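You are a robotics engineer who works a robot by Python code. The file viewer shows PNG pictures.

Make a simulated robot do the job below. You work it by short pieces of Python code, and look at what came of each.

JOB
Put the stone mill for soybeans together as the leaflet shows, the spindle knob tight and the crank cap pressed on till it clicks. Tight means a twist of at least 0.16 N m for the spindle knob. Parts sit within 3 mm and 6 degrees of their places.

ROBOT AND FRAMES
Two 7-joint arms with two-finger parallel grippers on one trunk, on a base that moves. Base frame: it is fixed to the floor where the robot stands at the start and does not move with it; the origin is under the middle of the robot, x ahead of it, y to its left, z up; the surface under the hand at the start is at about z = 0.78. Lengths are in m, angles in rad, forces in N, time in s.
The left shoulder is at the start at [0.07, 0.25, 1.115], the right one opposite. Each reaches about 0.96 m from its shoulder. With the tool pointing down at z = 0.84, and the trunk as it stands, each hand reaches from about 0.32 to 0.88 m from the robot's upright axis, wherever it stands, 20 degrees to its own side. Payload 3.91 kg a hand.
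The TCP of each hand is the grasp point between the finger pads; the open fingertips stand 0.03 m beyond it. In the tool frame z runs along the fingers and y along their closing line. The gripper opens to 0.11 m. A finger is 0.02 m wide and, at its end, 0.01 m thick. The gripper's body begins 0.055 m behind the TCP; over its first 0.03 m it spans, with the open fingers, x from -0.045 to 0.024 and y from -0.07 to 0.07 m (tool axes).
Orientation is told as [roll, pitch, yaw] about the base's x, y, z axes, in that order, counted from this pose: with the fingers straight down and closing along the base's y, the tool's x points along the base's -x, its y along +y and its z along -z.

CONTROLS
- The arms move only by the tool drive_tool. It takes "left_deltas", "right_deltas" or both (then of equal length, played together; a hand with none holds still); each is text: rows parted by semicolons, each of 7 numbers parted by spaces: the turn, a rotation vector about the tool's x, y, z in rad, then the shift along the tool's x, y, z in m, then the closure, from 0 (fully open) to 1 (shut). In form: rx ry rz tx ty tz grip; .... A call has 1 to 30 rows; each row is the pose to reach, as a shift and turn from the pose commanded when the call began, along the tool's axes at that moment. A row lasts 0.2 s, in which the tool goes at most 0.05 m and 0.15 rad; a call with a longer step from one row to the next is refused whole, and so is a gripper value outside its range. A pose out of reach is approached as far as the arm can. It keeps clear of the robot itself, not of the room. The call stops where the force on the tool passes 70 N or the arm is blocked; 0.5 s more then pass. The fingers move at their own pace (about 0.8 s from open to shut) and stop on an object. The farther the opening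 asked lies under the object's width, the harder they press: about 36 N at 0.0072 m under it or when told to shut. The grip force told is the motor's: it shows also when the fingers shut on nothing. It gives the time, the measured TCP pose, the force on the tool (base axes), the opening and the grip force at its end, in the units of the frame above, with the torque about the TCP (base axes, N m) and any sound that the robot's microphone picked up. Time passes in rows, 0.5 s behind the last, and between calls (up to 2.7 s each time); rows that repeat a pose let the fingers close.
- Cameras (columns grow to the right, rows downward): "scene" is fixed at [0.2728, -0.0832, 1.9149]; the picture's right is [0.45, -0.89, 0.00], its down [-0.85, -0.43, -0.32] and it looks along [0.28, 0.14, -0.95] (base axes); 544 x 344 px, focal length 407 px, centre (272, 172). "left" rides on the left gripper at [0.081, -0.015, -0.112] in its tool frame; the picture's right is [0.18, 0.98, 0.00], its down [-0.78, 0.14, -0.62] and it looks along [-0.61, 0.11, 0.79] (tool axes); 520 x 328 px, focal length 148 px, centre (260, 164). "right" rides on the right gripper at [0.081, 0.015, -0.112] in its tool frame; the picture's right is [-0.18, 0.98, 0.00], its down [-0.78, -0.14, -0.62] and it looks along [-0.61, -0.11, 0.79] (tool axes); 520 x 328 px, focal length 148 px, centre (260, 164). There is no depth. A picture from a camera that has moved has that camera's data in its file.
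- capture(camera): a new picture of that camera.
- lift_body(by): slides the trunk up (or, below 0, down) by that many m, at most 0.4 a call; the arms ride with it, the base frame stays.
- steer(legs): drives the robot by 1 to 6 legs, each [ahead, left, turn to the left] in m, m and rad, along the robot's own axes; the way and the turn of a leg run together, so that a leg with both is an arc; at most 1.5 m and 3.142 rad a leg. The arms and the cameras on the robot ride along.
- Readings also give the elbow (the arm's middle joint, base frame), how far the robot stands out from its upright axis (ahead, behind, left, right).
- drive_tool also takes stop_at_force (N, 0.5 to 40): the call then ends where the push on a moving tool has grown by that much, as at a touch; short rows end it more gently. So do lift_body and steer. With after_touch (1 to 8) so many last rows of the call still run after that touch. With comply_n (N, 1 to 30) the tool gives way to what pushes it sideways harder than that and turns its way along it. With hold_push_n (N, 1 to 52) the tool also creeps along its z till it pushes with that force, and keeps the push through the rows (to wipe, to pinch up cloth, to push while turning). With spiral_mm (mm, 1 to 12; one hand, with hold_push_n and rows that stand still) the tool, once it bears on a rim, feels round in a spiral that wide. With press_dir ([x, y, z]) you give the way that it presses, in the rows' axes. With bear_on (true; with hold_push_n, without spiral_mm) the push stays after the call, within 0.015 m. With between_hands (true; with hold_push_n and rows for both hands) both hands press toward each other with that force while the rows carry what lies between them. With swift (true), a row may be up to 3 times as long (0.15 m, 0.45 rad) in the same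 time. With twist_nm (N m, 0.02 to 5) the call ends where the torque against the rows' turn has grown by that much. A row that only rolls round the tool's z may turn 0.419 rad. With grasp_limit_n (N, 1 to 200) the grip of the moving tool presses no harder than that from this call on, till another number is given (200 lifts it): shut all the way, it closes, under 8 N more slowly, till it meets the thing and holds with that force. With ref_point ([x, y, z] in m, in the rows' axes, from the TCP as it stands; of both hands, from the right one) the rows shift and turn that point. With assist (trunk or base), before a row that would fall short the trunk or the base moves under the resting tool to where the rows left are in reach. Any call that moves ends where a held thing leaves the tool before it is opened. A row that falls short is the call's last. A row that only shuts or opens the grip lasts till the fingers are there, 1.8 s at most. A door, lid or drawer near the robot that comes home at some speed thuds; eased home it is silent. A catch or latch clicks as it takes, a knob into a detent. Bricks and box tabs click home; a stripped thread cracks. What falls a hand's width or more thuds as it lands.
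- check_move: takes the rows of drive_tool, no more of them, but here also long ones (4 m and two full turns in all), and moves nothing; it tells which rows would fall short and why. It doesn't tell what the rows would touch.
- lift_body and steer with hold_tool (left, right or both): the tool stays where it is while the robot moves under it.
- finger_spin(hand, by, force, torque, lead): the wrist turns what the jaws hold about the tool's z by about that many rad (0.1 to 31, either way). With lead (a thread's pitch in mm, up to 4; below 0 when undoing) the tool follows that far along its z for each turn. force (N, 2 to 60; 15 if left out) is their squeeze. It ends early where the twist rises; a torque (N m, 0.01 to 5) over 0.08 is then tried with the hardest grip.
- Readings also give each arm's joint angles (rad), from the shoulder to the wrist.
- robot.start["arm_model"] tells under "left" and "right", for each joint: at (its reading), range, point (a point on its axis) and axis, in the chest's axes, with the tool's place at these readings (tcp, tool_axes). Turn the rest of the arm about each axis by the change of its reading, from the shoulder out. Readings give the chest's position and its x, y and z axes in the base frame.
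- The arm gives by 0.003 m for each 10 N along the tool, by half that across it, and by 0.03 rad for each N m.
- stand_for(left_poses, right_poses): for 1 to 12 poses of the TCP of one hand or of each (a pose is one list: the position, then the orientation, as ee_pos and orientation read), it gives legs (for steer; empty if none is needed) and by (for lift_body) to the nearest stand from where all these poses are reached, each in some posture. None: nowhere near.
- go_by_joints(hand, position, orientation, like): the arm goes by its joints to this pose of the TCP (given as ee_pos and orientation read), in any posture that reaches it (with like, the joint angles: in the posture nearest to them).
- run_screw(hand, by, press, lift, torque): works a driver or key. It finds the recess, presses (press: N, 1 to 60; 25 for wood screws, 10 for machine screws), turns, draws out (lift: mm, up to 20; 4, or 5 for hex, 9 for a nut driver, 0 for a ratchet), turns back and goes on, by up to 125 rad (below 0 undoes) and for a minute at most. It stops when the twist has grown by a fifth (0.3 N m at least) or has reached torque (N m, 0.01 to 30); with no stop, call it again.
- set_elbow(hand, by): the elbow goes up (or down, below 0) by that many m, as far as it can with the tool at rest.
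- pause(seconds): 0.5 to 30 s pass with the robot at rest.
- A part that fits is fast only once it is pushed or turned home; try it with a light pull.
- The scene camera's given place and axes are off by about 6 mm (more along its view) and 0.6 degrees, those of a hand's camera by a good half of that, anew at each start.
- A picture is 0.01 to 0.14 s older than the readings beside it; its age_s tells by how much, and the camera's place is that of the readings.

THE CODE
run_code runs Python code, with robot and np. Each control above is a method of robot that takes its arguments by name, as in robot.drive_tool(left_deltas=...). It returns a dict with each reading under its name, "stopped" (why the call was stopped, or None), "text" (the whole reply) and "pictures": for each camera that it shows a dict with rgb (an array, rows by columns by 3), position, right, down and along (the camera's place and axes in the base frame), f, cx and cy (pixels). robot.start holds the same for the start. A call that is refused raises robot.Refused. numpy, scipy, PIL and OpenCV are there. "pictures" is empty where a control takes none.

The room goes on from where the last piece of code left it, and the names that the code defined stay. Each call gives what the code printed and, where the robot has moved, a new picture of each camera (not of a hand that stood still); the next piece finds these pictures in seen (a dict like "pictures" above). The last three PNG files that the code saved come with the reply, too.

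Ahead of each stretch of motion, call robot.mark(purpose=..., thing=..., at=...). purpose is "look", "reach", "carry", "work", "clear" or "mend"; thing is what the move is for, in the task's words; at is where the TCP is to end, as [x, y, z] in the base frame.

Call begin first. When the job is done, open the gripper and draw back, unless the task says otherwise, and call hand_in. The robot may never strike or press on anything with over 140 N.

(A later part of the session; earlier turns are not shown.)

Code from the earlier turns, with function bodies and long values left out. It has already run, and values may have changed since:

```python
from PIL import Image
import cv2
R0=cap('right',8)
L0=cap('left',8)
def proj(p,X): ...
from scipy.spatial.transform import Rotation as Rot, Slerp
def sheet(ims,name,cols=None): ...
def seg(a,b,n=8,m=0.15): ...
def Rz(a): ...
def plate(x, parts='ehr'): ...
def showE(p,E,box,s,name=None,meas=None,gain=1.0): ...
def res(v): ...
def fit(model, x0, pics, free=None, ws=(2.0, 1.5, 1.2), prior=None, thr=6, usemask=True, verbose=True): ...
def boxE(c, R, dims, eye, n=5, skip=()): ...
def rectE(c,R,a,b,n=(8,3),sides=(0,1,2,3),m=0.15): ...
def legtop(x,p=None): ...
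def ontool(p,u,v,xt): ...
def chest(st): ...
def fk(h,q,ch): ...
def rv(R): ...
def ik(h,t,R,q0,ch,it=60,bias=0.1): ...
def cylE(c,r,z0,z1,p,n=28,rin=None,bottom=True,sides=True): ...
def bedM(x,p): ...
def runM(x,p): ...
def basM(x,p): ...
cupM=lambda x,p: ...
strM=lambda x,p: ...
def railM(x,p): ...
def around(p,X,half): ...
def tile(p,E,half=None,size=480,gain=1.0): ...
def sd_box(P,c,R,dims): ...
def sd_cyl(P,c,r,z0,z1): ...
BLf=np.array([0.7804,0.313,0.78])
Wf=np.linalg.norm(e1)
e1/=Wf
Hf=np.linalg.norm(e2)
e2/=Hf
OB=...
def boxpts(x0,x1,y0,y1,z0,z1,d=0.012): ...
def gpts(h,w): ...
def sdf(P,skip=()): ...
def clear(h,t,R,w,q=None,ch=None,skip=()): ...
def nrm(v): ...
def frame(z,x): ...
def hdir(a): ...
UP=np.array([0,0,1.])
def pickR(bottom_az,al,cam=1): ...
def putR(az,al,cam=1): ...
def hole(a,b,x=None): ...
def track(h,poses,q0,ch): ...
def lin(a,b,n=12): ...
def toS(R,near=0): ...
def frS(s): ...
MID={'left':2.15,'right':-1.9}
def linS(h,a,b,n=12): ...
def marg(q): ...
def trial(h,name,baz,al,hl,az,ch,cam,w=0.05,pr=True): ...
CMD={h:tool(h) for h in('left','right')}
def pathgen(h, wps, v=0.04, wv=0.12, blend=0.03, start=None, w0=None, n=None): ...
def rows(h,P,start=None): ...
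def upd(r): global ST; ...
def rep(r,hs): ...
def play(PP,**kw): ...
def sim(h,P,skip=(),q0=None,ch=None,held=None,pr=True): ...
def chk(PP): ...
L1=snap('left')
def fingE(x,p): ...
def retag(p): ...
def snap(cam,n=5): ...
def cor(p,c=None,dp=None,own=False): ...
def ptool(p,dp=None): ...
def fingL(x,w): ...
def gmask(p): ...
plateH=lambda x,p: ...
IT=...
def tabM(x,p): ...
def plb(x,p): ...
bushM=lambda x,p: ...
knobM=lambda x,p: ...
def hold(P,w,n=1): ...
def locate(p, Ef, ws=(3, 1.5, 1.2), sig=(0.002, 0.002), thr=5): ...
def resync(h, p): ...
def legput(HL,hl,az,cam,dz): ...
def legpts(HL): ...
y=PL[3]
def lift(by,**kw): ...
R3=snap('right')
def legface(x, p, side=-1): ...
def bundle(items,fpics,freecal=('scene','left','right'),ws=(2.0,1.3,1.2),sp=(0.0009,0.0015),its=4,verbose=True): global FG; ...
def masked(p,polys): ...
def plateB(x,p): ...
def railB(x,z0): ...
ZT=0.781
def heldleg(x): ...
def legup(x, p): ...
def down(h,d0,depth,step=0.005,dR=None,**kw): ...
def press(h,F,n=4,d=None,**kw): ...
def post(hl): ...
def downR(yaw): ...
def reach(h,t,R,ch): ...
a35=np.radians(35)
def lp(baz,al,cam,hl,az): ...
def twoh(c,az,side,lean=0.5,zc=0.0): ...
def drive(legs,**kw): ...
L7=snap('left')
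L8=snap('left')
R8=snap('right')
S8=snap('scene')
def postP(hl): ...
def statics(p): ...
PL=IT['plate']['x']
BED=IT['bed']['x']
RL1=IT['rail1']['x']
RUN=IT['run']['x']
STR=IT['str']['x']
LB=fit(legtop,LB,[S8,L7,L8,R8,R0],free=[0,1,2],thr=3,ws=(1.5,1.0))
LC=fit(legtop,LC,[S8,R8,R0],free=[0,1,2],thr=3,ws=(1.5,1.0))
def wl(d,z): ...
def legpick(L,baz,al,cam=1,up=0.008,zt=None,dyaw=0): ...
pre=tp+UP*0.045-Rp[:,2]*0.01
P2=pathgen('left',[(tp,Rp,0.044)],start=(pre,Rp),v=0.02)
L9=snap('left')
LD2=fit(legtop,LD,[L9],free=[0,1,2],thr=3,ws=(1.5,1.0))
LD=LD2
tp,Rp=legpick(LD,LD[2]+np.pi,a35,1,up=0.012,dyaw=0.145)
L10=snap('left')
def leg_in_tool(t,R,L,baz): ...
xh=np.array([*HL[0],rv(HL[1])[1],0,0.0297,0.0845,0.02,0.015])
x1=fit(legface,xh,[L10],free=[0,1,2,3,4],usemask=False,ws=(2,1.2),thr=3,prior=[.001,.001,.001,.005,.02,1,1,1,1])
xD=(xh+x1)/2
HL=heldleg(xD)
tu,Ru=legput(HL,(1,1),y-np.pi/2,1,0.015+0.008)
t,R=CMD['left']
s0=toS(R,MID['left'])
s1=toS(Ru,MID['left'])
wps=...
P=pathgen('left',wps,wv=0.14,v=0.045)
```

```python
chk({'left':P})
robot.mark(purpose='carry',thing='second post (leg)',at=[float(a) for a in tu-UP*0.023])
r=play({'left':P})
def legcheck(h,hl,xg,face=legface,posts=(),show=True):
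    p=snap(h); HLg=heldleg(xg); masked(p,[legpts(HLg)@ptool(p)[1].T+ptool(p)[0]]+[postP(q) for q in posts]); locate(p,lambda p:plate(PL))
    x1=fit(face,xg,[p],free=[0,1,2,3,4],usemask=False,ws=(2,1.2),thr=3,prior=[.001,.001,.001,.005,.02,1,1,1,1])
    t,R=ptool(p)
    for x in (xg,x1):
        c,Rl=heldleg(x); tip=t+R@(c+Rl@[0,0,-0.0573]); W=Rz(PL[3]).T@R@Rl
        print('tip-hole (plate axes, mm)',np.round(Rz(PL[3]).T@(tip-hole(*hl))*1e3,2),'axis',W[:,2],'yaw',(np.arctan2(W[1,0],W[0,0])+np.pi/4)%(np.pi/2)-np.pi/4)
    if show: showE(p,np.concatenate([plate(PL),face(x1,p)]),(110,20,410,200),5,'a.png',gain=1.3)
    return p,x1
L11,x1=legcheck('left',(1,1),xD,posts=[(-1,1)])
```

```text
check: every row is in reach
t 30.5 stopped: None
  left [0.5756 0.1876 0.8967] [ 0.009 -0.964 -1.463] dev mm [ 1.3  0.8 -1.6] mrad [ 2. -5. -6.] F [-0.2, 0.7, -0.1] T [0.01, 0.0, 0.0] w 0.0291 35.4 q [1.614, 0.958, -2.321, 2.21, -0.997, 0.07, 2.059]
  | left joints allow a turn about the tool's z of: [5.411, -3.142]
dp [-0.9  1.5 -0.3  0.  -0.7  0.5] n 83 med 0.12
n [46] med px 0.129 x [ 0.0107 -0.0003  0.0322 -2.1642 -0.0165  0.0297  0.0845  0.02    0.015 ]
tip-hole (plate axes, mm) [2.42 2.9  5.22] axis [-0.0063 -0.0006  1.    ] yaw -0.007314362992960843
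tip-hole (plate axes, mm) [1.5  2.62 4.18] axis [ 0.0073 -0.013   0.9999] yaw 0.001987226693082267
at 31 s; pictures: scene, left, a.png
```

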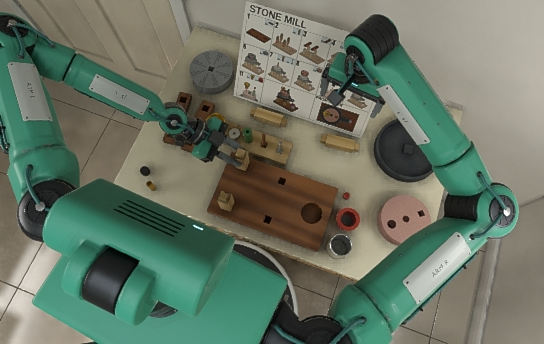

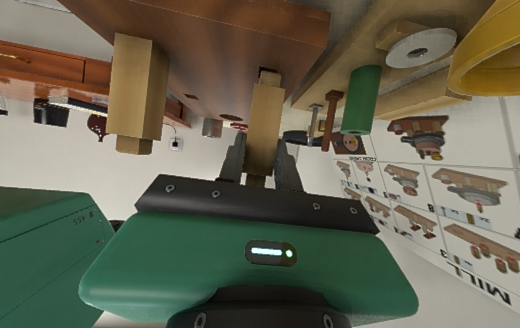

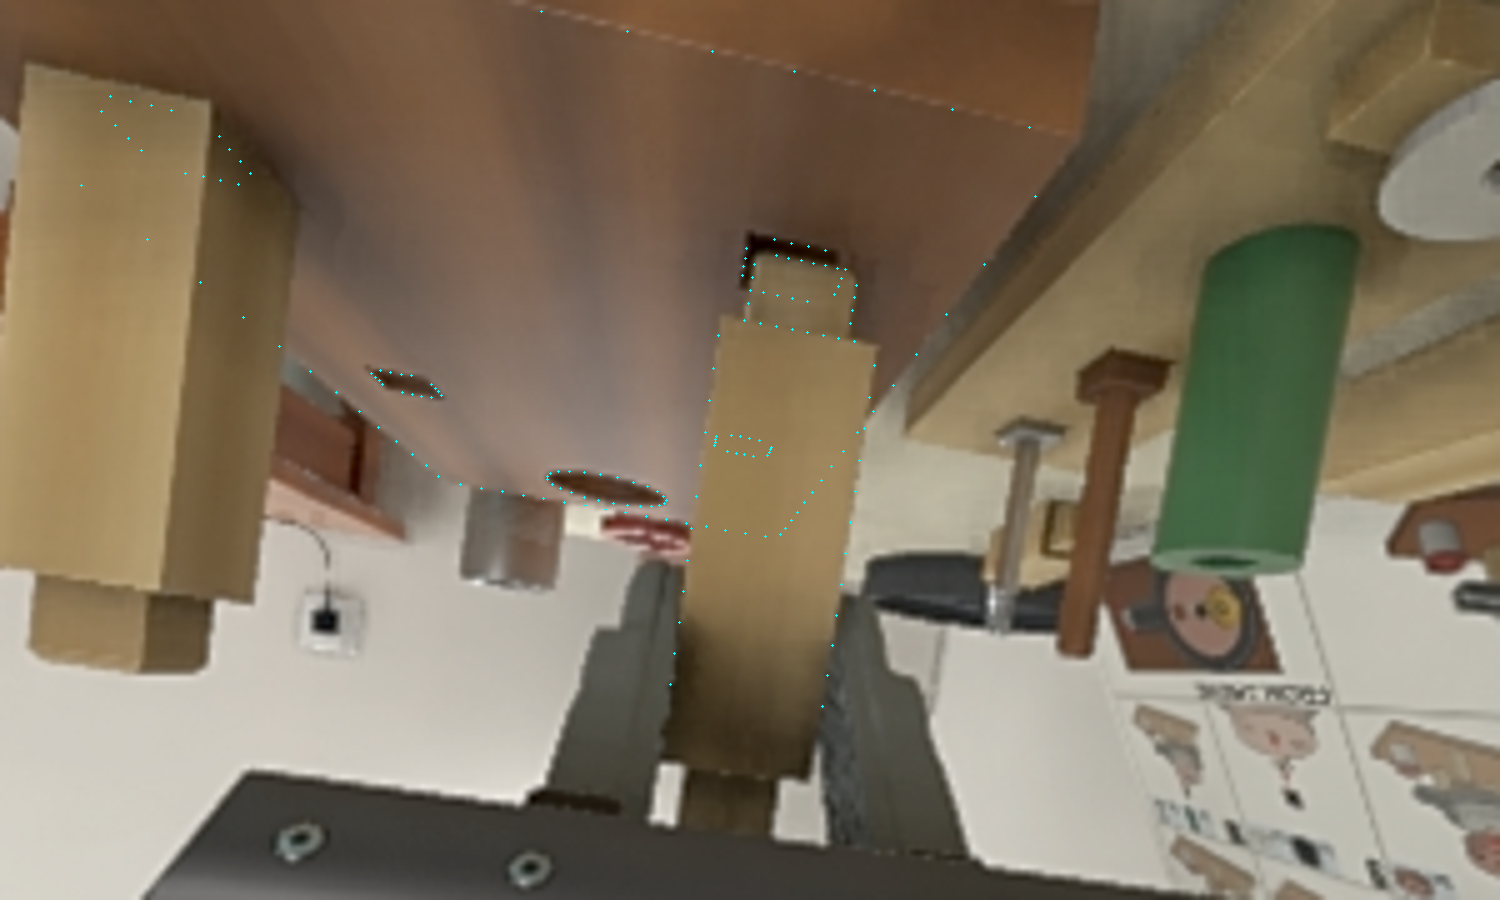

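```python
def topcheck(p,x,hl,S=None):
    S=S or snap('scene',8); t,R=ptool(p); c,Rl=heldleg(x); top=t+R@(c+Rl@[0,0,0.04225]); xs=np.array([*top,PL[3]])
    xs2=fit(legup,xs,[S],free=[0,1],ws=(1.2,1),thr=3,verbose=False)
    ref=fit(legup,[*(hole(-1,1)+UP*.0845),PL[3]],[S],free=[0,1],ws=(1.2,1),thr=3,verbose=False)
    print('top by hand',np.round(Rz(PL[3]).T@(top-hole(*hl))*1e3,1),'by scene',np.round(Rz(PL[3]).T@(xs2[:3]-hole(*hl))*1e3,1),'ref post',np.round(Rz(PL[3]).T@(ref[:3]-hole(-1,1))*1e3,1))
topcheck(L11,x1,(1,1))
```

```text
top by hand [  2.2   1.3 103.7] by scene [  1.6  -1.4 103.7] ref post [ 0.4 -0.1 84.5]
at 31 s; pictures: none, as the robot has not moved
```

```python
S11=snap('scene',10)
def postE(x,p):
    # standing post, visible vertical edges and top outline; x = centre x,y, yaw, tilt a, tilt b
    R=Rot.from_rotvec([x[3],x[4],0]).as_matrix()@Rz(x[2]); c=np.array([x[0],x[1],PL[2]]); eye=cor(p)['position']; e=Rz(PL[3]).T@(eye-np.array([*np.round(x[:2],2),PL[2]])); E=[]; h=0.01485
    for sa in(1,-1):
        for sb_ in(1,-1):
            if e[0]*sa>h or e[1]*sb_>h: E.append(seg([sa*h,sb_*h,0.003],[sa*h,sb_*h,0.082],8,.08))
    for sa in(1,-1):
        if e[0]*sa>h: E+=[seg([sa*h,-h,0],[sa*h,h,0],5),seg([sa*h,-h,.0845],[sa*h,h,.0845],5)]
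        if e[1]*sa>h: E+=[seg([-h,sa*h,0],[h,sa*h,0],5),seg([-h,sa*h,.0845],[h,sa*h,.0845],5)]
    return np.concatenate(E)@R.T+c
xp=np.array([*hole(-1,1)[:2],PL[3],0,0]); xp1=fit(postE,xp,[L11],usemask=False,thr=4); print(Rz(PL[3]).T@np.array([*(xp1-xp)[:2],0])*1e3)
t,R=ptool(L11); c,Rl=heldleg(x1); top=t+R@(c+Rl@[0,0,0.04225])
sheet([tile(S11,legup([*top,PL[3]],0),half=16,size=600,gain=1.3),tile(S11,legup([*(hole(-1,1)+UP*.0845),PL[3]],0),half=16,size=600,gain=1.3)],'a.png')
showE(L11,np.concatenate([plate(PL),legface(x1,L11)]),(235,50,305,120),14,'b.png',gain=1.3)
print(L11['raw'][0],L11['raw'][2],CMD['left'][0],ptool(L11)[0])
```

```text
n [41] med px 0.196 x [ 0.4579  0.1535  0.1245  0.0259 -0.0134]
[0.4815 0.558  0.    ]
[0.5756 0.1876 0.8967] [0.5781 0.1892 0.8955] [0.5743 0.1868 0.8983] [0.576  0.1899 0.8958]
at 31 s; pictures: a.png, b.png
```

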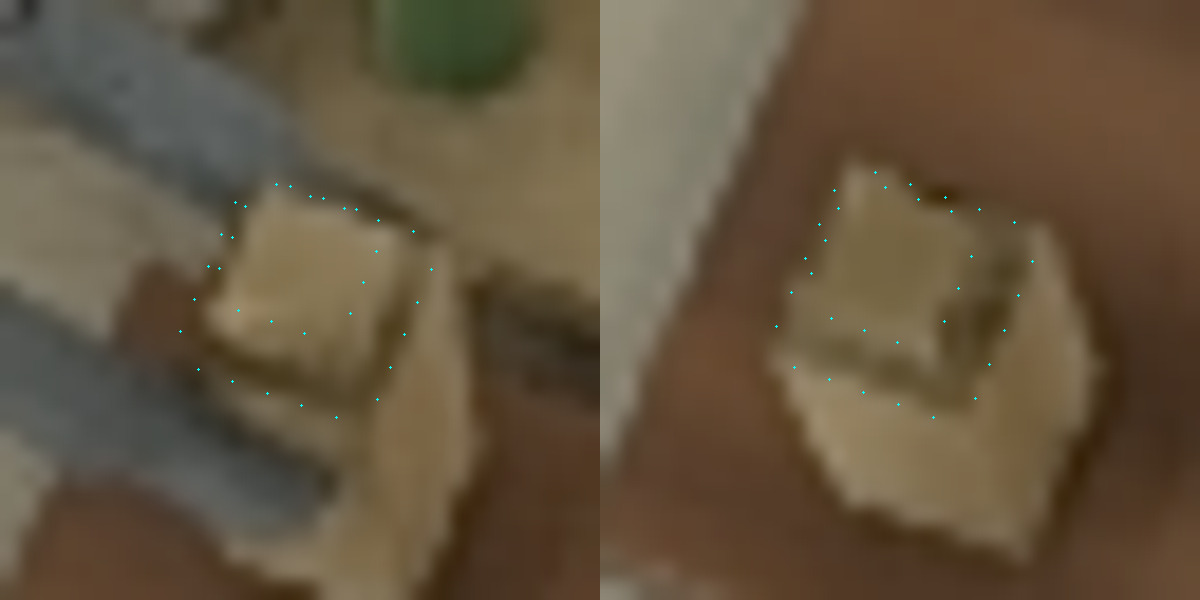

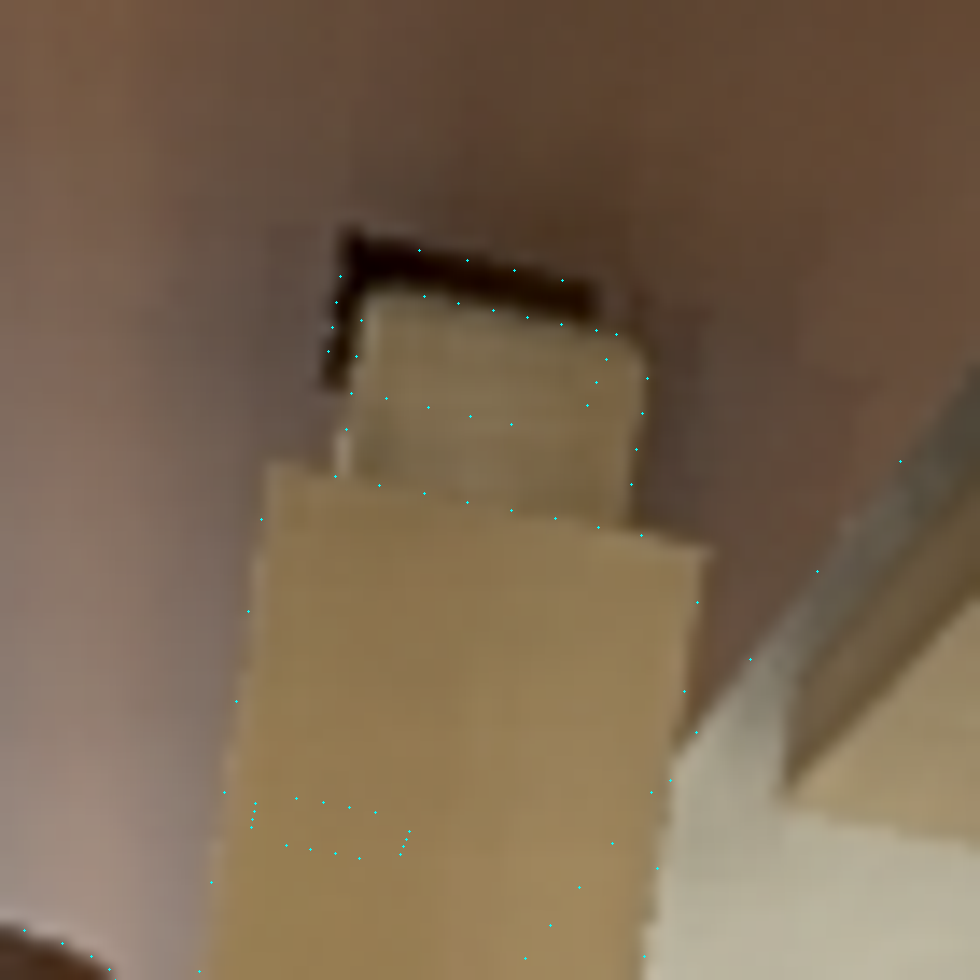

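```python
resync('left',L11)
robot.mark(purpose='work',thing='second post (leg) into its hole',at=[float(a) for a in CMD['left'][0]-UP*0.02])
r=down('left',Rz(PL[3])@[-0.0016,-0.002,0],0.026,stop_at_force=14)
L12,x1=legcheck('left',(1,1),x1,posts=[(-1,1)])
```

```text
resync [ 1.6  3.1 -2.5] [ 1.4 -6.2 -5.8]
t 32.5 stopped: stopped in row 6 (left hand): the force on the tool changed by as much as was asked; the commanded pose now lies on the row's line, as far along as the tool got
  left [0.574  0.1871 0.8784] [ 0.009 -0.964 -1.463] dev mm [-0.6 -0.6  8.6] mrad [0. 1. 0.] F [0.8, 0.8, 0.2] T [0.03, -0.06, 0.03] w 0.0291 35.7 q [1.557, 0.946, -2.306, 2.183, -0.997, 0.054, 2.028]
  | left joints allow a turn about the tool's z of: [5.411, -3.316]
  | stopped in row 6 (left hand): the force on the tool changed by as much as was asked; the commanded pose now lies on the row's line, as far along as the tool got
went [ -2.   -2.8 -17.4]
dp [-0.4  1.7 -0.3  1.   0.1  0.1] n 76 med 0.12
n [34] med px 0.108 x [ 0.0108 -0.0002  0.0324 -2.1637 -0.0148  0.0297  0.0845  0.02    0.015 ]
tip-hole (plate axes, mm) [ -0.07   1.49 -14.09] axis [ 0.0077 -0.0148  0.9999] yaw 0.0021868294677667155
tip-hole (plate axes, mm) [  0.06   1.39 -14.3 ] axis [ 0.0063 -0.0153  0.9999] yaw 0.0012615772437292172
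at 33 s; pictures: scene, left, a.png
```

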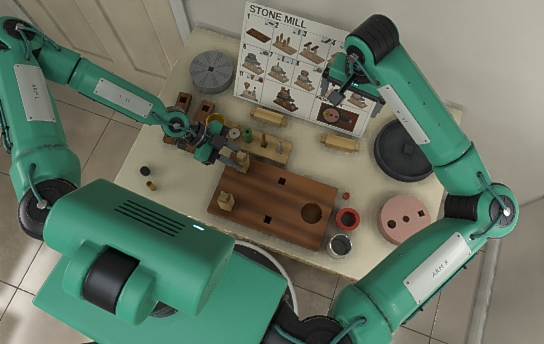

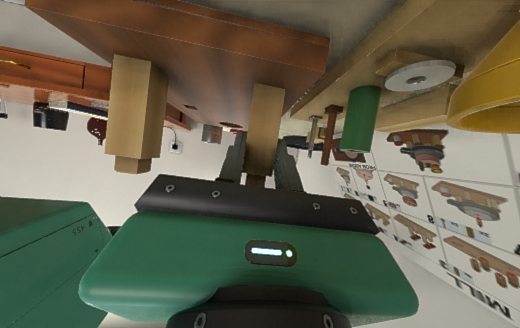

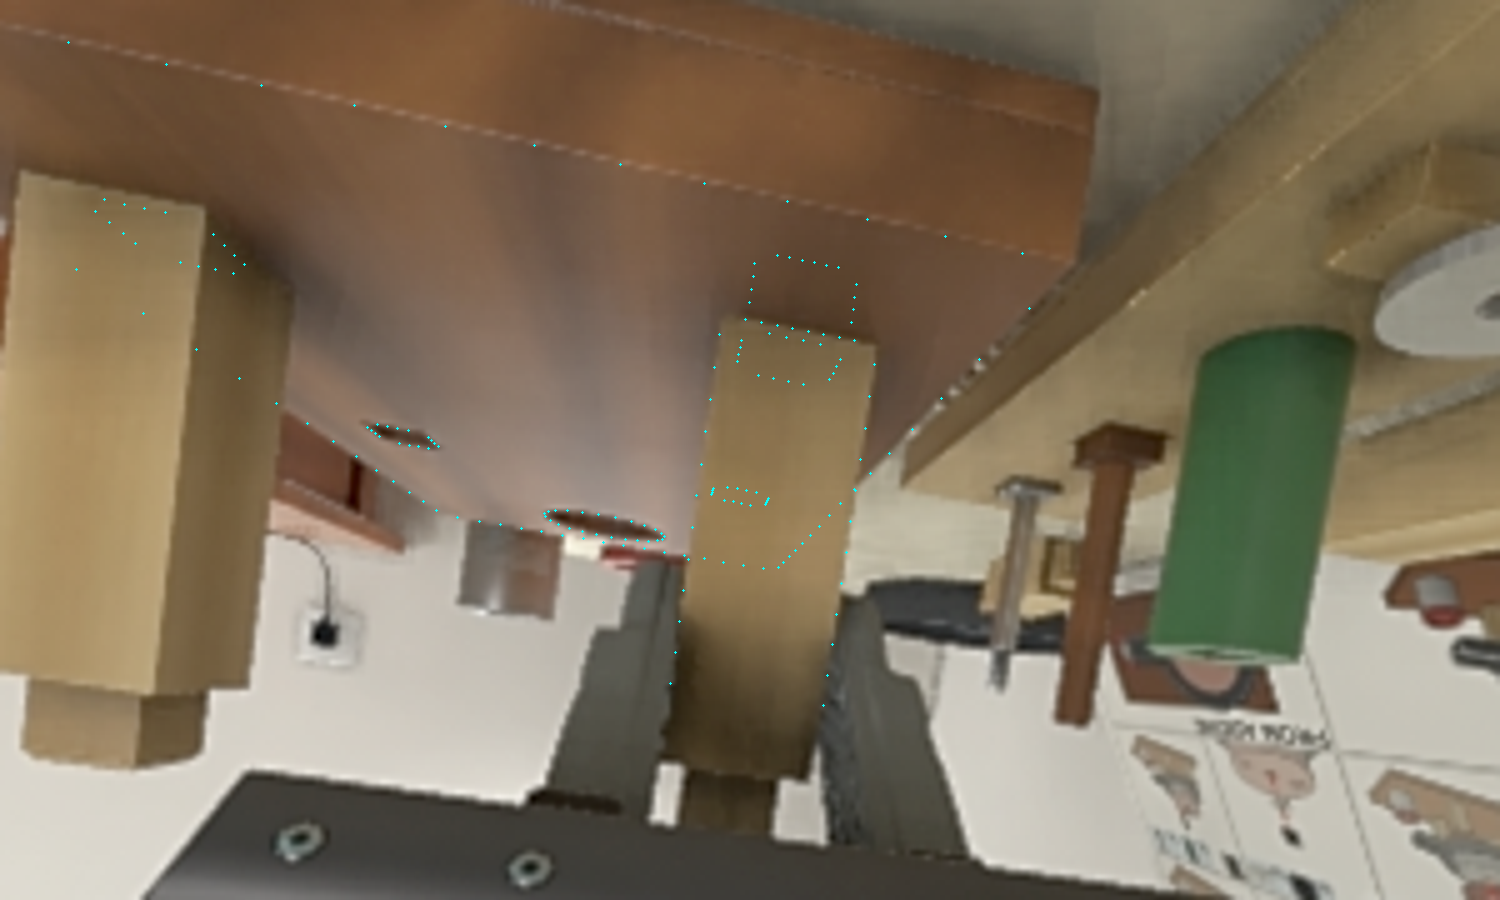

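```python
resync('left',L12); post((1,1))
t,R=CMD['left']; s0=toS(R,MID['left'])
a27=np.radians(27)
tpC,RpC=legpick(LC,LC[2]+np.pi,a27,-1,up=0.012); preC=tpC+UP*0.05-RpC[:,2]*0.01
wl_=[(t+hdir(y+np.pi/2)*0.03+UP*0.07,s0,0.056),(np.array([0.625,0.37,0.96]),np.array([0,0,RL1[3]+np.pi]),0.058)]
n=15
PLf=[(t,R,0.056)]+pathgen('left',wl_,w0=0.056,n=n-1); PR=pathgen('right',[(preC+UP*0.06+[-0.02,0,0],RpC,0.05),(preC,RpC,0.046)],n=n)
sim('left',PLf);sim('right',PR);sim('right',pathgen('right',[(tpC,RpC,0.044)],start=(preC,RpC),w0=0.046),skip=('legC','table'))
def steps(h,P):
    Q=[CMD[h]]+P; return round(max(np.linalg.norm(a[0]-b[0]) for a,b in zip(Q,Q[1:])),4),round(max(np.linalg.norm(rv(a[1].T@b[1])) for a,b in zip(Q,Q[1:])),3)
print(steps('left',PLf),steps('right',PR)); chk({'left':PLf,'right':PR})
```

```text
resync [ 0.6  1.3 -0.8] [ 1.5 -0.6  0. ]
left rows 15 ikerr 0.000 margin 0.24 {'fing': (0.0123, 'post11', 0), 'body': (0.0416, 'rail1', 0), 'arm': (0.0975, 'hopper', 0)}
right rows 15 ikerr 0.000 margin 0.27 {'fing': (0.0334, 'legC', 14), 'body': (0.061, 'leaf', 14), 'arm': (0.1119, 'leaf', 14)}
right rows 4 ikerr 0.000 margin 0.21 {'fing': (0.016, 'leaf', 3), 'body': (0.0317, 'leaf', 3), 'arm': (0.0829, 'leaf', 3)}
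(np.float64(0.0492), np.float64(0.162)) (np.float64(0.0348), np.float64(0.119))
check: every row is in reach
at 33 s; pictures: scene
```

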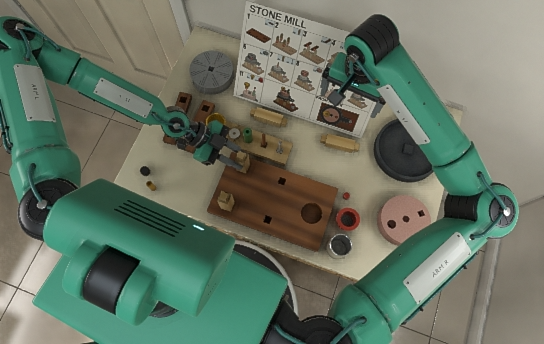

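```python
n=19
PLf=[(t,R,0.056)]+pathgen('left',wl_,w0=0.056,n=n-1); PR=pathgen('right',[(preC+UP*0.06+[-0.02,0,0],RpC,0.05),(preC,RpC,0.046)],n=n)
print(steps('left',PLf),steps('right',PR))
robot.mark(purpose='reach',thing='third post (leg); left hand lets go of the second',at=[float(a) for a in tpC])
r=play({'left':PLf,'right':PR})
POSTS=[(-1,1),(1,1)]
def look(h,Ef=None,extra=(),n=5,**kw):
    p=snap(h,n); masked(p,[postP(q) for q in POSTS]+list(extra)); locate(p,Ef or statics,**kw)
    print(h,'vis-cmd',np.round((ptool(p)[0]-CMD[h][0])*1e3,1),np.round(rv(ptool(p)[1]@CMD[h][1].T)*1e3,1)); return p
L13=look('left')
R13=look('right',lambda p:np.concatenate([plate(PL),runM(RUN,p),strM(STR,p),legtop(LB)]))
LC2=fit(legtop,LC,[R13],free=[0,1,2],thr=3,ws=(1.5,1.0))
showE(R13,np.concatenate([legtop(LC2),legtop(LB),plate(PL)]),(0,0,520,260),3,'a.png',gain=1.2)
```

```text
(np.float64(0.0407), np.float64(0.122)) (np.float64(0.0303), np.float64(0.091))
t 37.7 stopped: None
  left [0.6247 0.3685 0.9578] [ 0.006 -0.007 -3.022] dev mm [-0.3 -1.5 -2.2] mrad [-7.  6.  3.] F [-0.2, 0.0, 0.1] T [-0.01, 0.0, 0.03] w 0.0574 0.0 q [1.89, 1.072, -2.159, 2.175, -1.611, 1.232, 1.183]
  right [ 0.7739 -0.0278  0.8749] [-0.004 -0.47  -1.368] dev mm [ 0.4 -2.1  0.2] mrad [ 0.  4. -2.] F [0.2, 1.0, -0.8] T [0.0, 0.0, 0.0] w 0.0457 0.1 q [1.408, 0.283, -1.798, 1.485, -1.941, 1.696, -0.511]
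  | left joints allow a turn about the tool's z of: [4.189, -1.745]
  | right joints allow a turn about the tool's z of: [3.665, -2.443]
dp [-0.6  1.3  0.6  2.9  0.9  0.1] n 192 med 0.15
left vis-cmd [-1.2 -2.3 -0.3] [-4.7  8.   3.7]
dp [-1.4  2.   0.  -1.8  1.3 -2.4] n 113 med 0.14
right vis-cmd [-0.1 -0.5 -0.3] [-0.1  5.4 -5.1]
n [44] med px 0.279 x [ 0.7794 -0.0504  1.7761  0.7804  0.0297  0.0845  0.02    0.016   0.016 ]
at 38 s; pictures: scene, right, left, a.png
```

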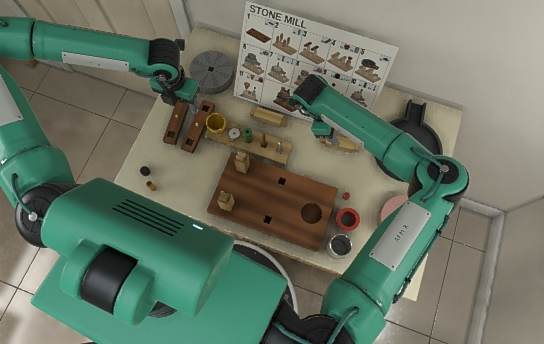

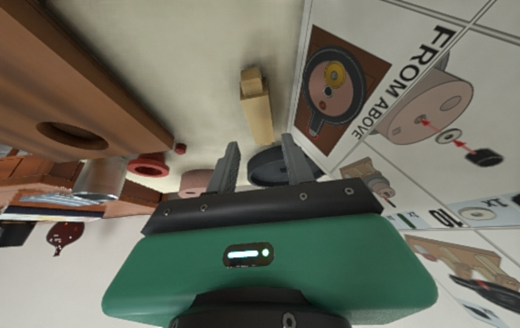

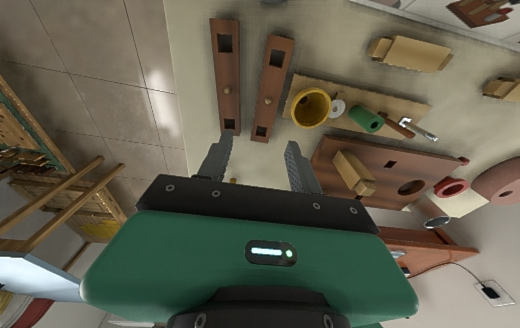

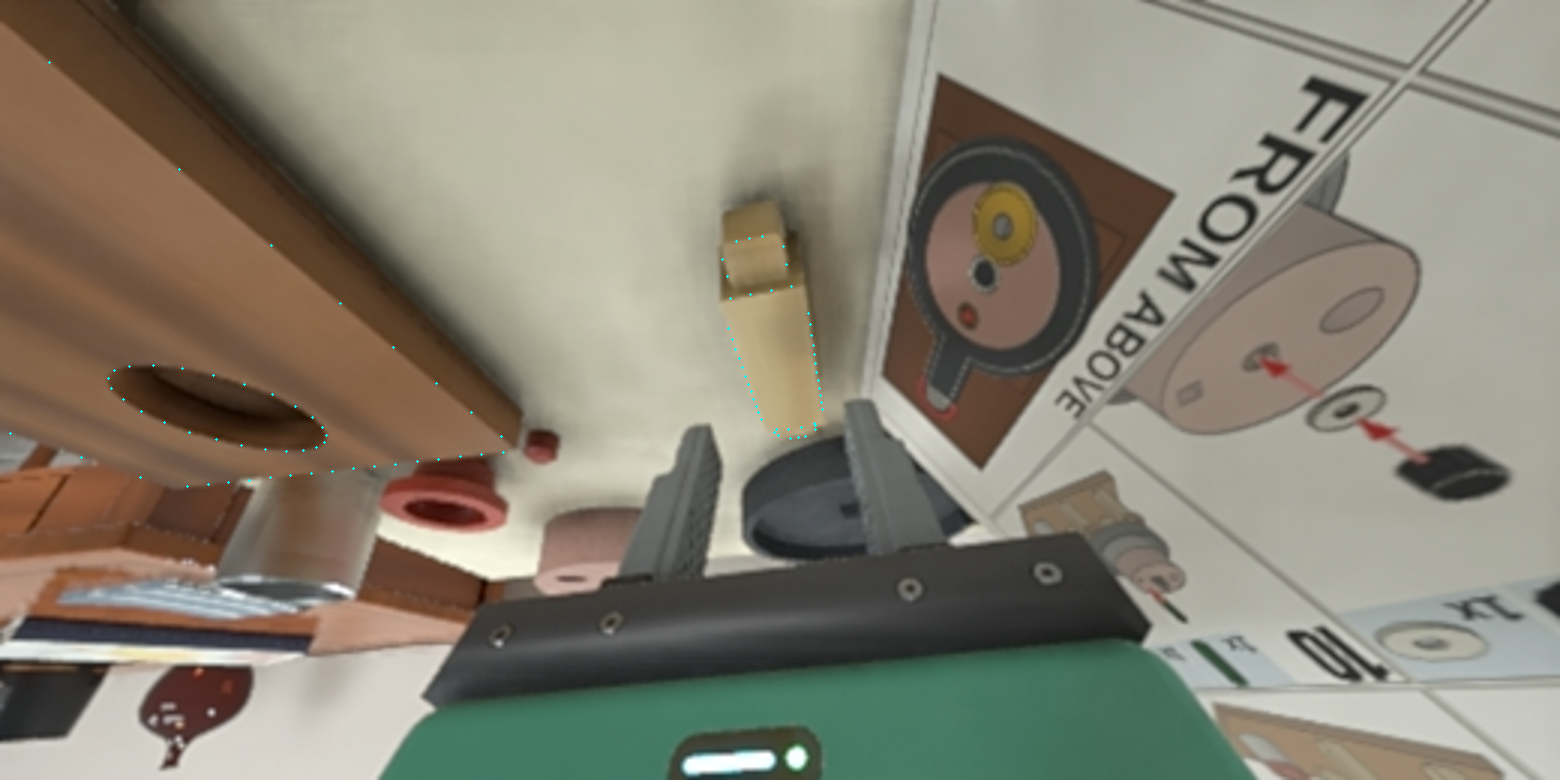

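```python
def leafview(p,name=None,res=0.0003,box=None):
    a0,a1,b0,b1=box or (0,Wf,0,Hf)
    A,B=np.meshgrid(np.arange(a0,a1,res),np.arange(b1,b0,-res)); X=BLf+A[...,None]*e1+B[...,None]*e2
    q=cor(p); uv=proj(q,X).astype(np.float32)-0.5; im=cv2.remap(p['rgb'],uv[...,0],uv[...,1],cv2.INTER_CUBIC); im[((X-q['position'])@q['along'])<0.01]=0
    im=Image.fromarray(im)
    if name: im.save(name)
    return im
leafview(R13,'a.png');leafview(L12,'b.png');leafview(L7,'c.png')
IT['plate']['pics']+=[R13,L13,L11]; IT['str']['pics']+=[L13]; IT['rail1']['pics']+=[L13,L9]; IT['rail2']['pics']+=[L13,L9]; IT['bed']['pics']+=[L9]
IT['legC']=dict(name='legC',model=legtop,x=LC,free=[0,1,2,3],pics=[S8,R8,R0,R13],thr=3)
bundle([IT[k] for k in('plate','bush','rail1','rail2','bed','str','legA','run','legC')],[L0,L1,R0,R3,L8,R8,R13,L13],verbose=2)
PL=IT['plate']['x'];BED=IT['bed']['x'];RL1=IT['rail1']['x'];RL2=IT['rail2']['x'];RUN=IT['run']['x'];STR=IT['str']['x'];BU=IT['bush']['x'];LC=IT['legC']['x']
```

```text
median px 0.117 n 4446
scene [ -0.2  -3.5 -12.7  -4.5  -1.4  -4.1] +- [1.7 1.4 0.9 1.2 1.4 0.7]
left [ 1.7  0.8  0.8 -2.5  2.2 -7.2] +- [0.1 0.2 0.3 0.6 0.6 0.6]
right [ 1.1 -2.2  3.1  7.  -2.5 -2.9] +- [0.2 0.2 0.3 1.1 0.9 0.7]
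 dp left None [ 0.  -1.  -0.1 -0.   0.2 -0.3]
 dp right None [ 0.9  0.1  0.4  0.7  0.8 -0.5]
 dp left 1 [-0.8 -0.2  0.2 -0.   0.6 -0.4]
 dp left 2 [ 0.  -1.1  0.3  1.5  1.3  1.2]
 dp left 3 [-0.2 -1.4  0.6  0.9  0.7 -0.1]
 dp right 3 [0.2 0.7 0.9 0.6 0.2 0.1]
 dp left 4 [ 0.5 -0.3 -0.8  0.4 -1.  -1.6]
 dp left 7 [ 0.8  0.4 -0.4  0.7  0.9  1.4]
 dp left 8 [ 0.5 -0.3 -0.9  0.6 -0.5 -1. ]
 dp right 8 [ 0.2  0.   0.1  0.6 -0.6  0.4]
 dp left 5 [ 0.1 -0.1  0.2  1.4  0.9 -0.7]
 dp right 13 [-1.2  1.5 -0.1 -0.1  0.9 -0.8]
 dp left 13 [-0.5  1.  -0.   1.8  0.9 -0.7]
 dp left 11 [-0.5  0.7 -0.3 -0.  -0.4  0.3]
 dp left 9 [ 0.1 -0.1  0.9 -0.2  0.9  0.5]
plate [0.5245 0.1003 0.8073 0.1223 0.1198 0.0203 0.1698 0.0299 0.0948 0.1098 0.2198 0.7834] +- [0.3 0.3 0.2 0.7 0.1 0.1 0.2 0.1 0.1 0.1 0.2 0.3]
bush [0.4082 0.3756 0.8289 0.0085 0.0049 0.782 ] +- [0.3 0.3 0.3 0.1 0.1]
rail1 [0.6361 0.3566 0.7994 0.116  0.1696 0.038  0.0203] +- [0.3 0.3 0.2 1.2 0.3 0.1 0.1]
rail2 [0.6312 0.4262 0.7994 0.2331 0.1695 0.0377 0.0203] +- [0.3 0.3 0.3 1.4 0.3 0.2 0.1]
bed [0.8147 0.4088 0.8194 0.0678 0.1748 0.0158] +- [ 0.3  0.3  0.2  0.1 34.   0.2]
str [ 0.5754 -0.1663  0.8133  0.0323  0.0213] +- [0.3 0.4 0.3 0.1 0.1]
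legA [0.4579 0.3135 0.1027 0.78   0.0298 0.0846 0.0198 0.0161 0.0165] +- [0.3 0.3 2.7 0.6 0.2 0.3 0.3 0.5 0.4]
run [ 0.6434 -0.3058  0.8282  0.0679 -0.756   0.0086  0.0427  0.0114  0.0461  0.0152] +- [0.4 0.5 0.4 0.1 3.4 0.1 0.2 0.1 0.3 0.4]
legC [ 0.7799 -0.0522  1.7763  0.7791  0.0297  0.0845  0.02    0.016   0.016 ] +- [0.4 0.4 2.9 0.4]
FG [0.0096 0.0299 0.0006 0.0094]
at 38 s; pictures: a.png, b.png, c.png
```

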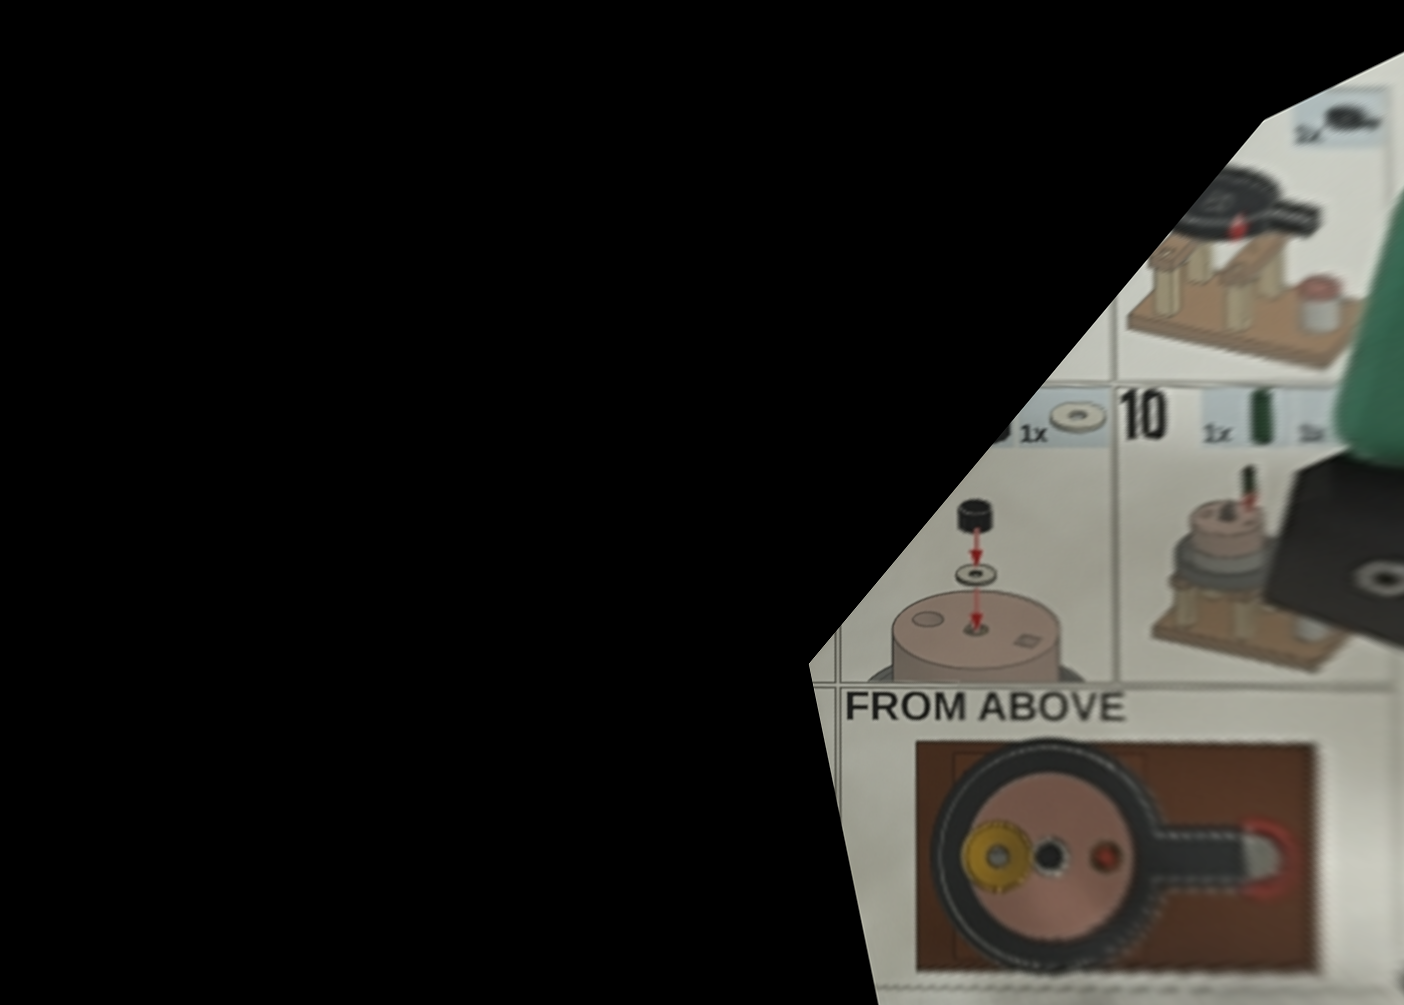

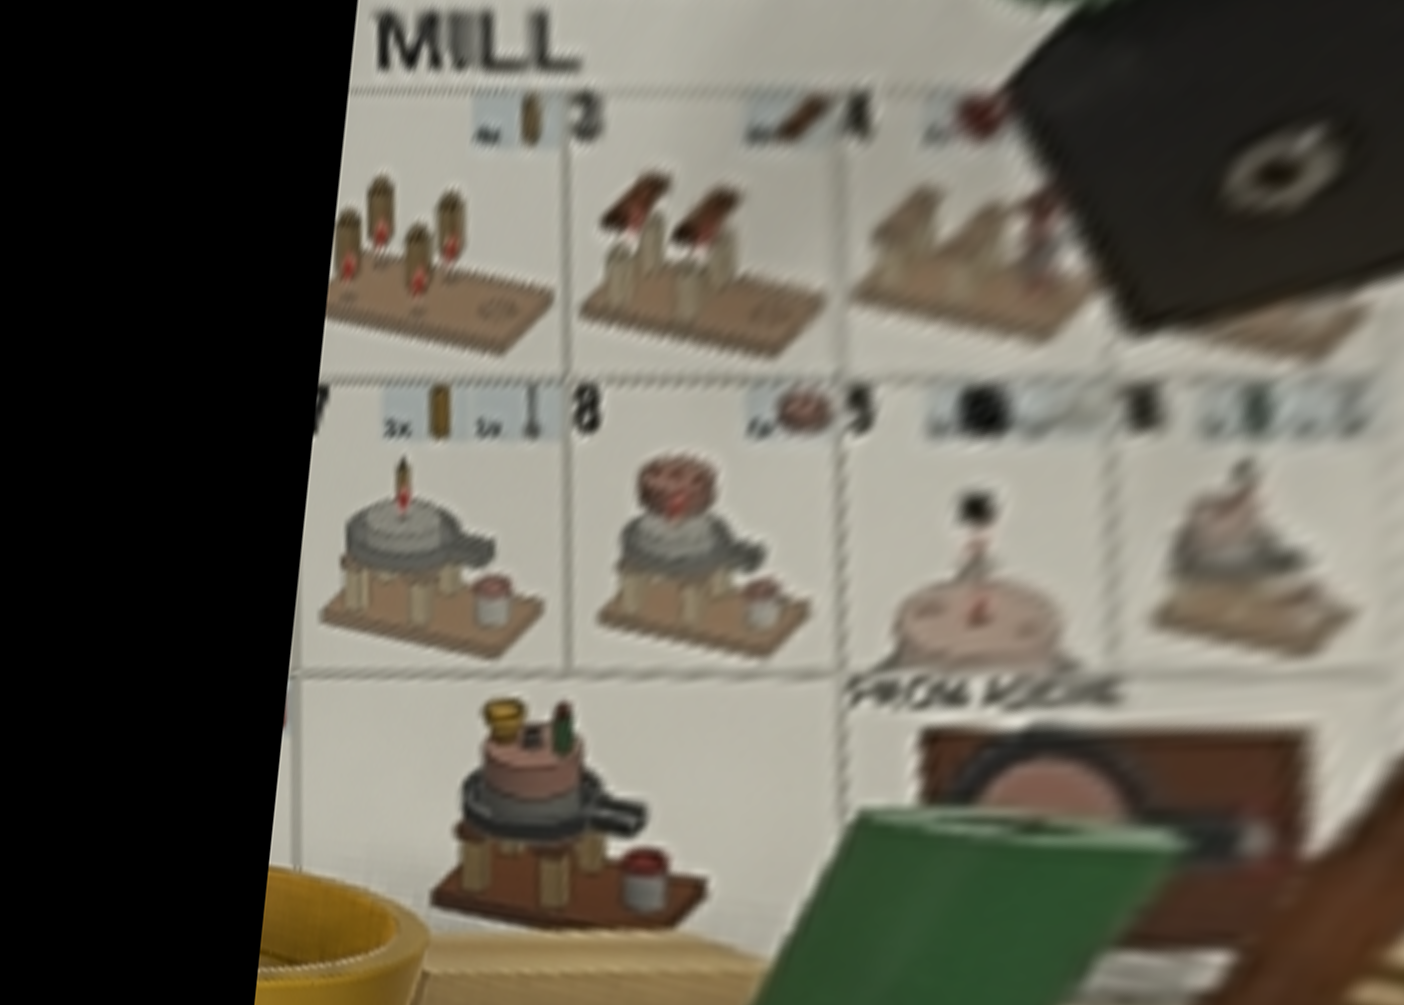

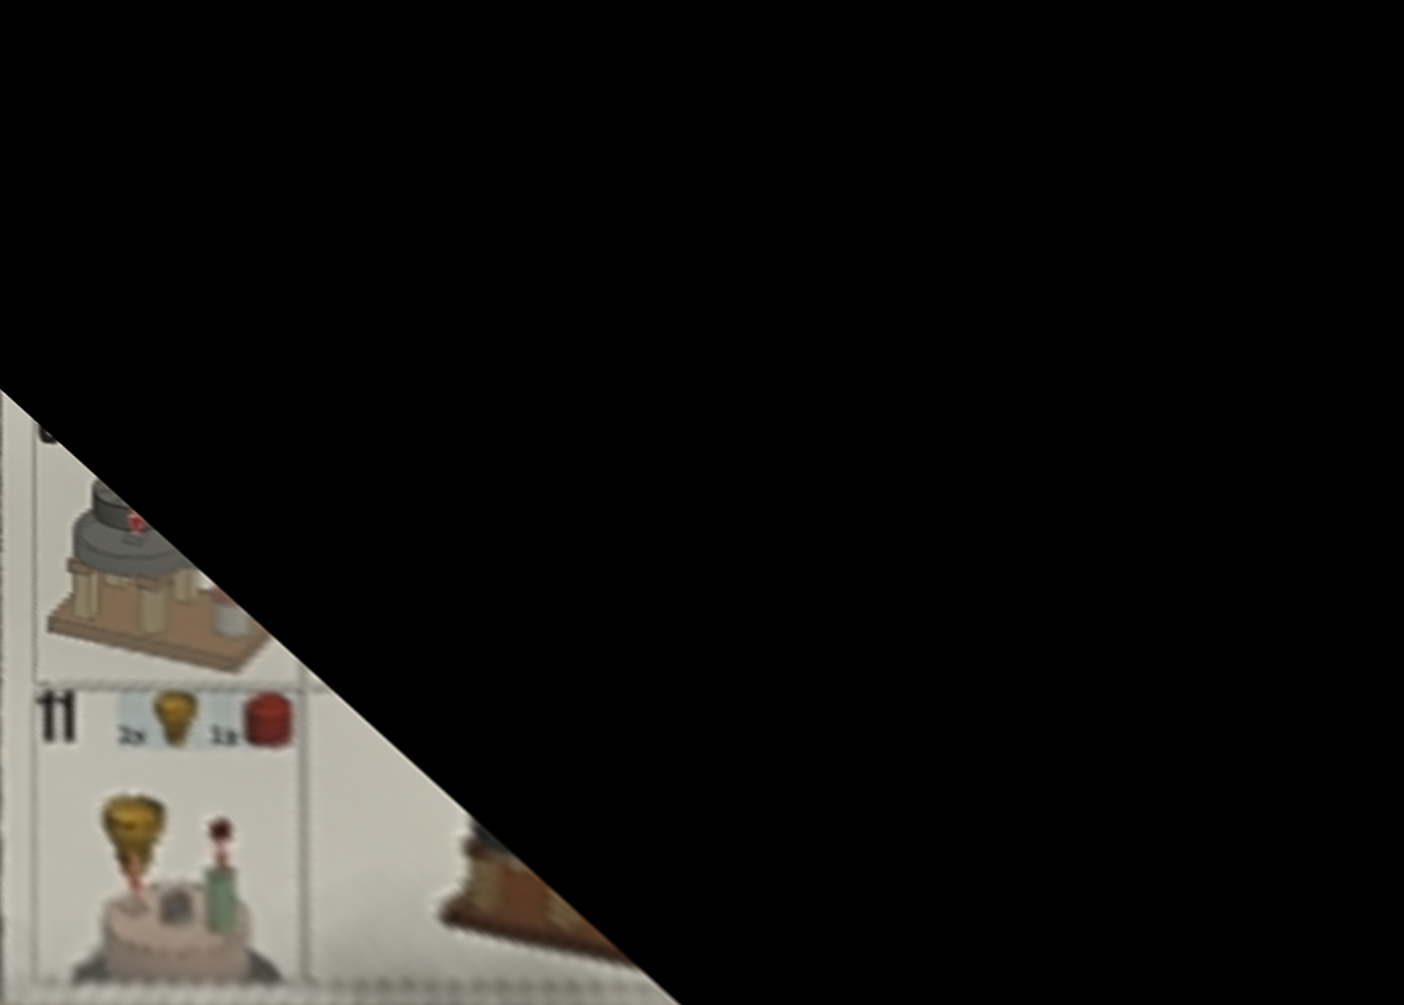

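```python
ZT=0.780
OB['table']=('b',[0.709,0.067,ZT-0.04],Rz(.115),[0.60,0.91,0.08])
resync('right',R13); resync('left',L13)
tpC,RpC=legpick(LC,LC[2]+np.pi,a27,-1,up=0.012,zt=0.7803)
P=pathgen('right',[(tpC,RpC,0.044)],v=0.022); sim('right',P,skip=('legC',))
r=play({'right':hold(P,0.0,2)})
statR=lambda p:np.concatenate([plate(PL),runM(RUN,p),strM(STR,p)])
R14=look('right',statR)
def leg_in_tool(t,R,L,baz):
    c=R.T@(np.array([L[0],L[1],0.7947])-t); zl=R.T@(-hdir(baz)); zl[1]=0; zl=nrm(zl); yl=np.array([0,1.,0]); c[1]=0
    return c,np.stack([np.cross(yl,zl),yl,zl],1)
HL=leg_in_tool(*ptool(R14),LC,LC[2]+np.pi); print(HL)
def legfaceT(x,p):
    # camera on the top-end side: near face, top shoulder and top tenon
    t,R=ptool(p); Rl=Rot.from_rotvec([0,0,x[4]]).as_matrix()@Rot.from_rotvec([0,x[3],0]).as_matrix(); s,L,ts,tl=x[5:9]; f=1; h=s/2;k=ts/2-0.0004
    E=[seg([f*h,-h,L/2],[f*h,h,L/2],8),seg([f*h,-h,L/2],[f*h,-h,-L/2],12,.05),seg([f*h,h,L/2],[f*h,h,-L/2],12,.05),seg([f*h,-h,-L/2],[f*h,h,-L/2],6),
       seg([h,-h,L/2],[-h*.3,-h,L/2],4),seg([h,h,L/2],[-h*.3,h,L/2],4),
       seg([-k,-k,L/2+tl],[-k,k,L/2+tl],5,.25),seg([k,-k,L/2+tl],[-k,-k,L/2+tl],4,.25),seg([k,k,L/2+tl],[-k,k,L/2+tl],4,.25)]
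    return (np.concatenate(E)@Rl.T+x[:3])@R.T+t
xC=np.array([*HL[0],rv(HL[1])[1],0,0.0297,0.0845,0.02,0.0155])
x1=fit(legfaceT,xC,[R14],free=[0,1,2,3,4],usemask=False,ws=(2,1.2),thr=3,prior=[.001,.001,.001,.005,.02,1,1,1,1])
showE(R14,legfaceT(x1,R14),(190,60,330,200),7,'a.png',gain=1.3)
```

```text
resync [ 0.1 -1.  -0.3] [ 1.5  5.1 -3.5]
resync [-1.1 -2.6 -0.9] [-5.9  7.9  3. ]
right rows 5 ikerr 0.000 margin 0.38 {'fing': (0.0038, 'table', 4), 'body': (0.0306, 'leaf', 4), 'arm': (0.0819, 'leaf', 4)}
t 39.7 stopped: None
  right [ 0.7752 -0.0298  0.8165] [ 0.003 -0.47  -1.364] dev mm [-0.2  0.8  1.4] mrad [ 2. -2.  3.] F [0.3, -0.3, -0.6] T [0.03, 0.0, 0.01] w 0.029 35.7 q [1.333, 0.26, -1.845, 1.408, -2.007, 1.609, -0.52]
  | right joints allow a turn about the tool's z of: [3.84, -2.443]
dp [-0.8  1.2 -0.8 -0.4  0.5 -0.7] n 74 med 0.19
right vis-cmd [-0.4  0.6  0.6] [ 2.1 -1.5  3.3]
(array([-0.0108,  0.    ,  0.029 ]), array([[-0.4525,  0.    ,  0.8918],
       [ 0.    ,  1.    ,  0.    ],
       [-0.8918,  0.    , -0.4525]]))
n [55] med px 0.169 x [-0.0118 -0.0002  0.0311  2.0241 -0.0103  0.0297  0.0845  0.02    0.0155]
at 40 s; pictures: scene, right, a.png
```

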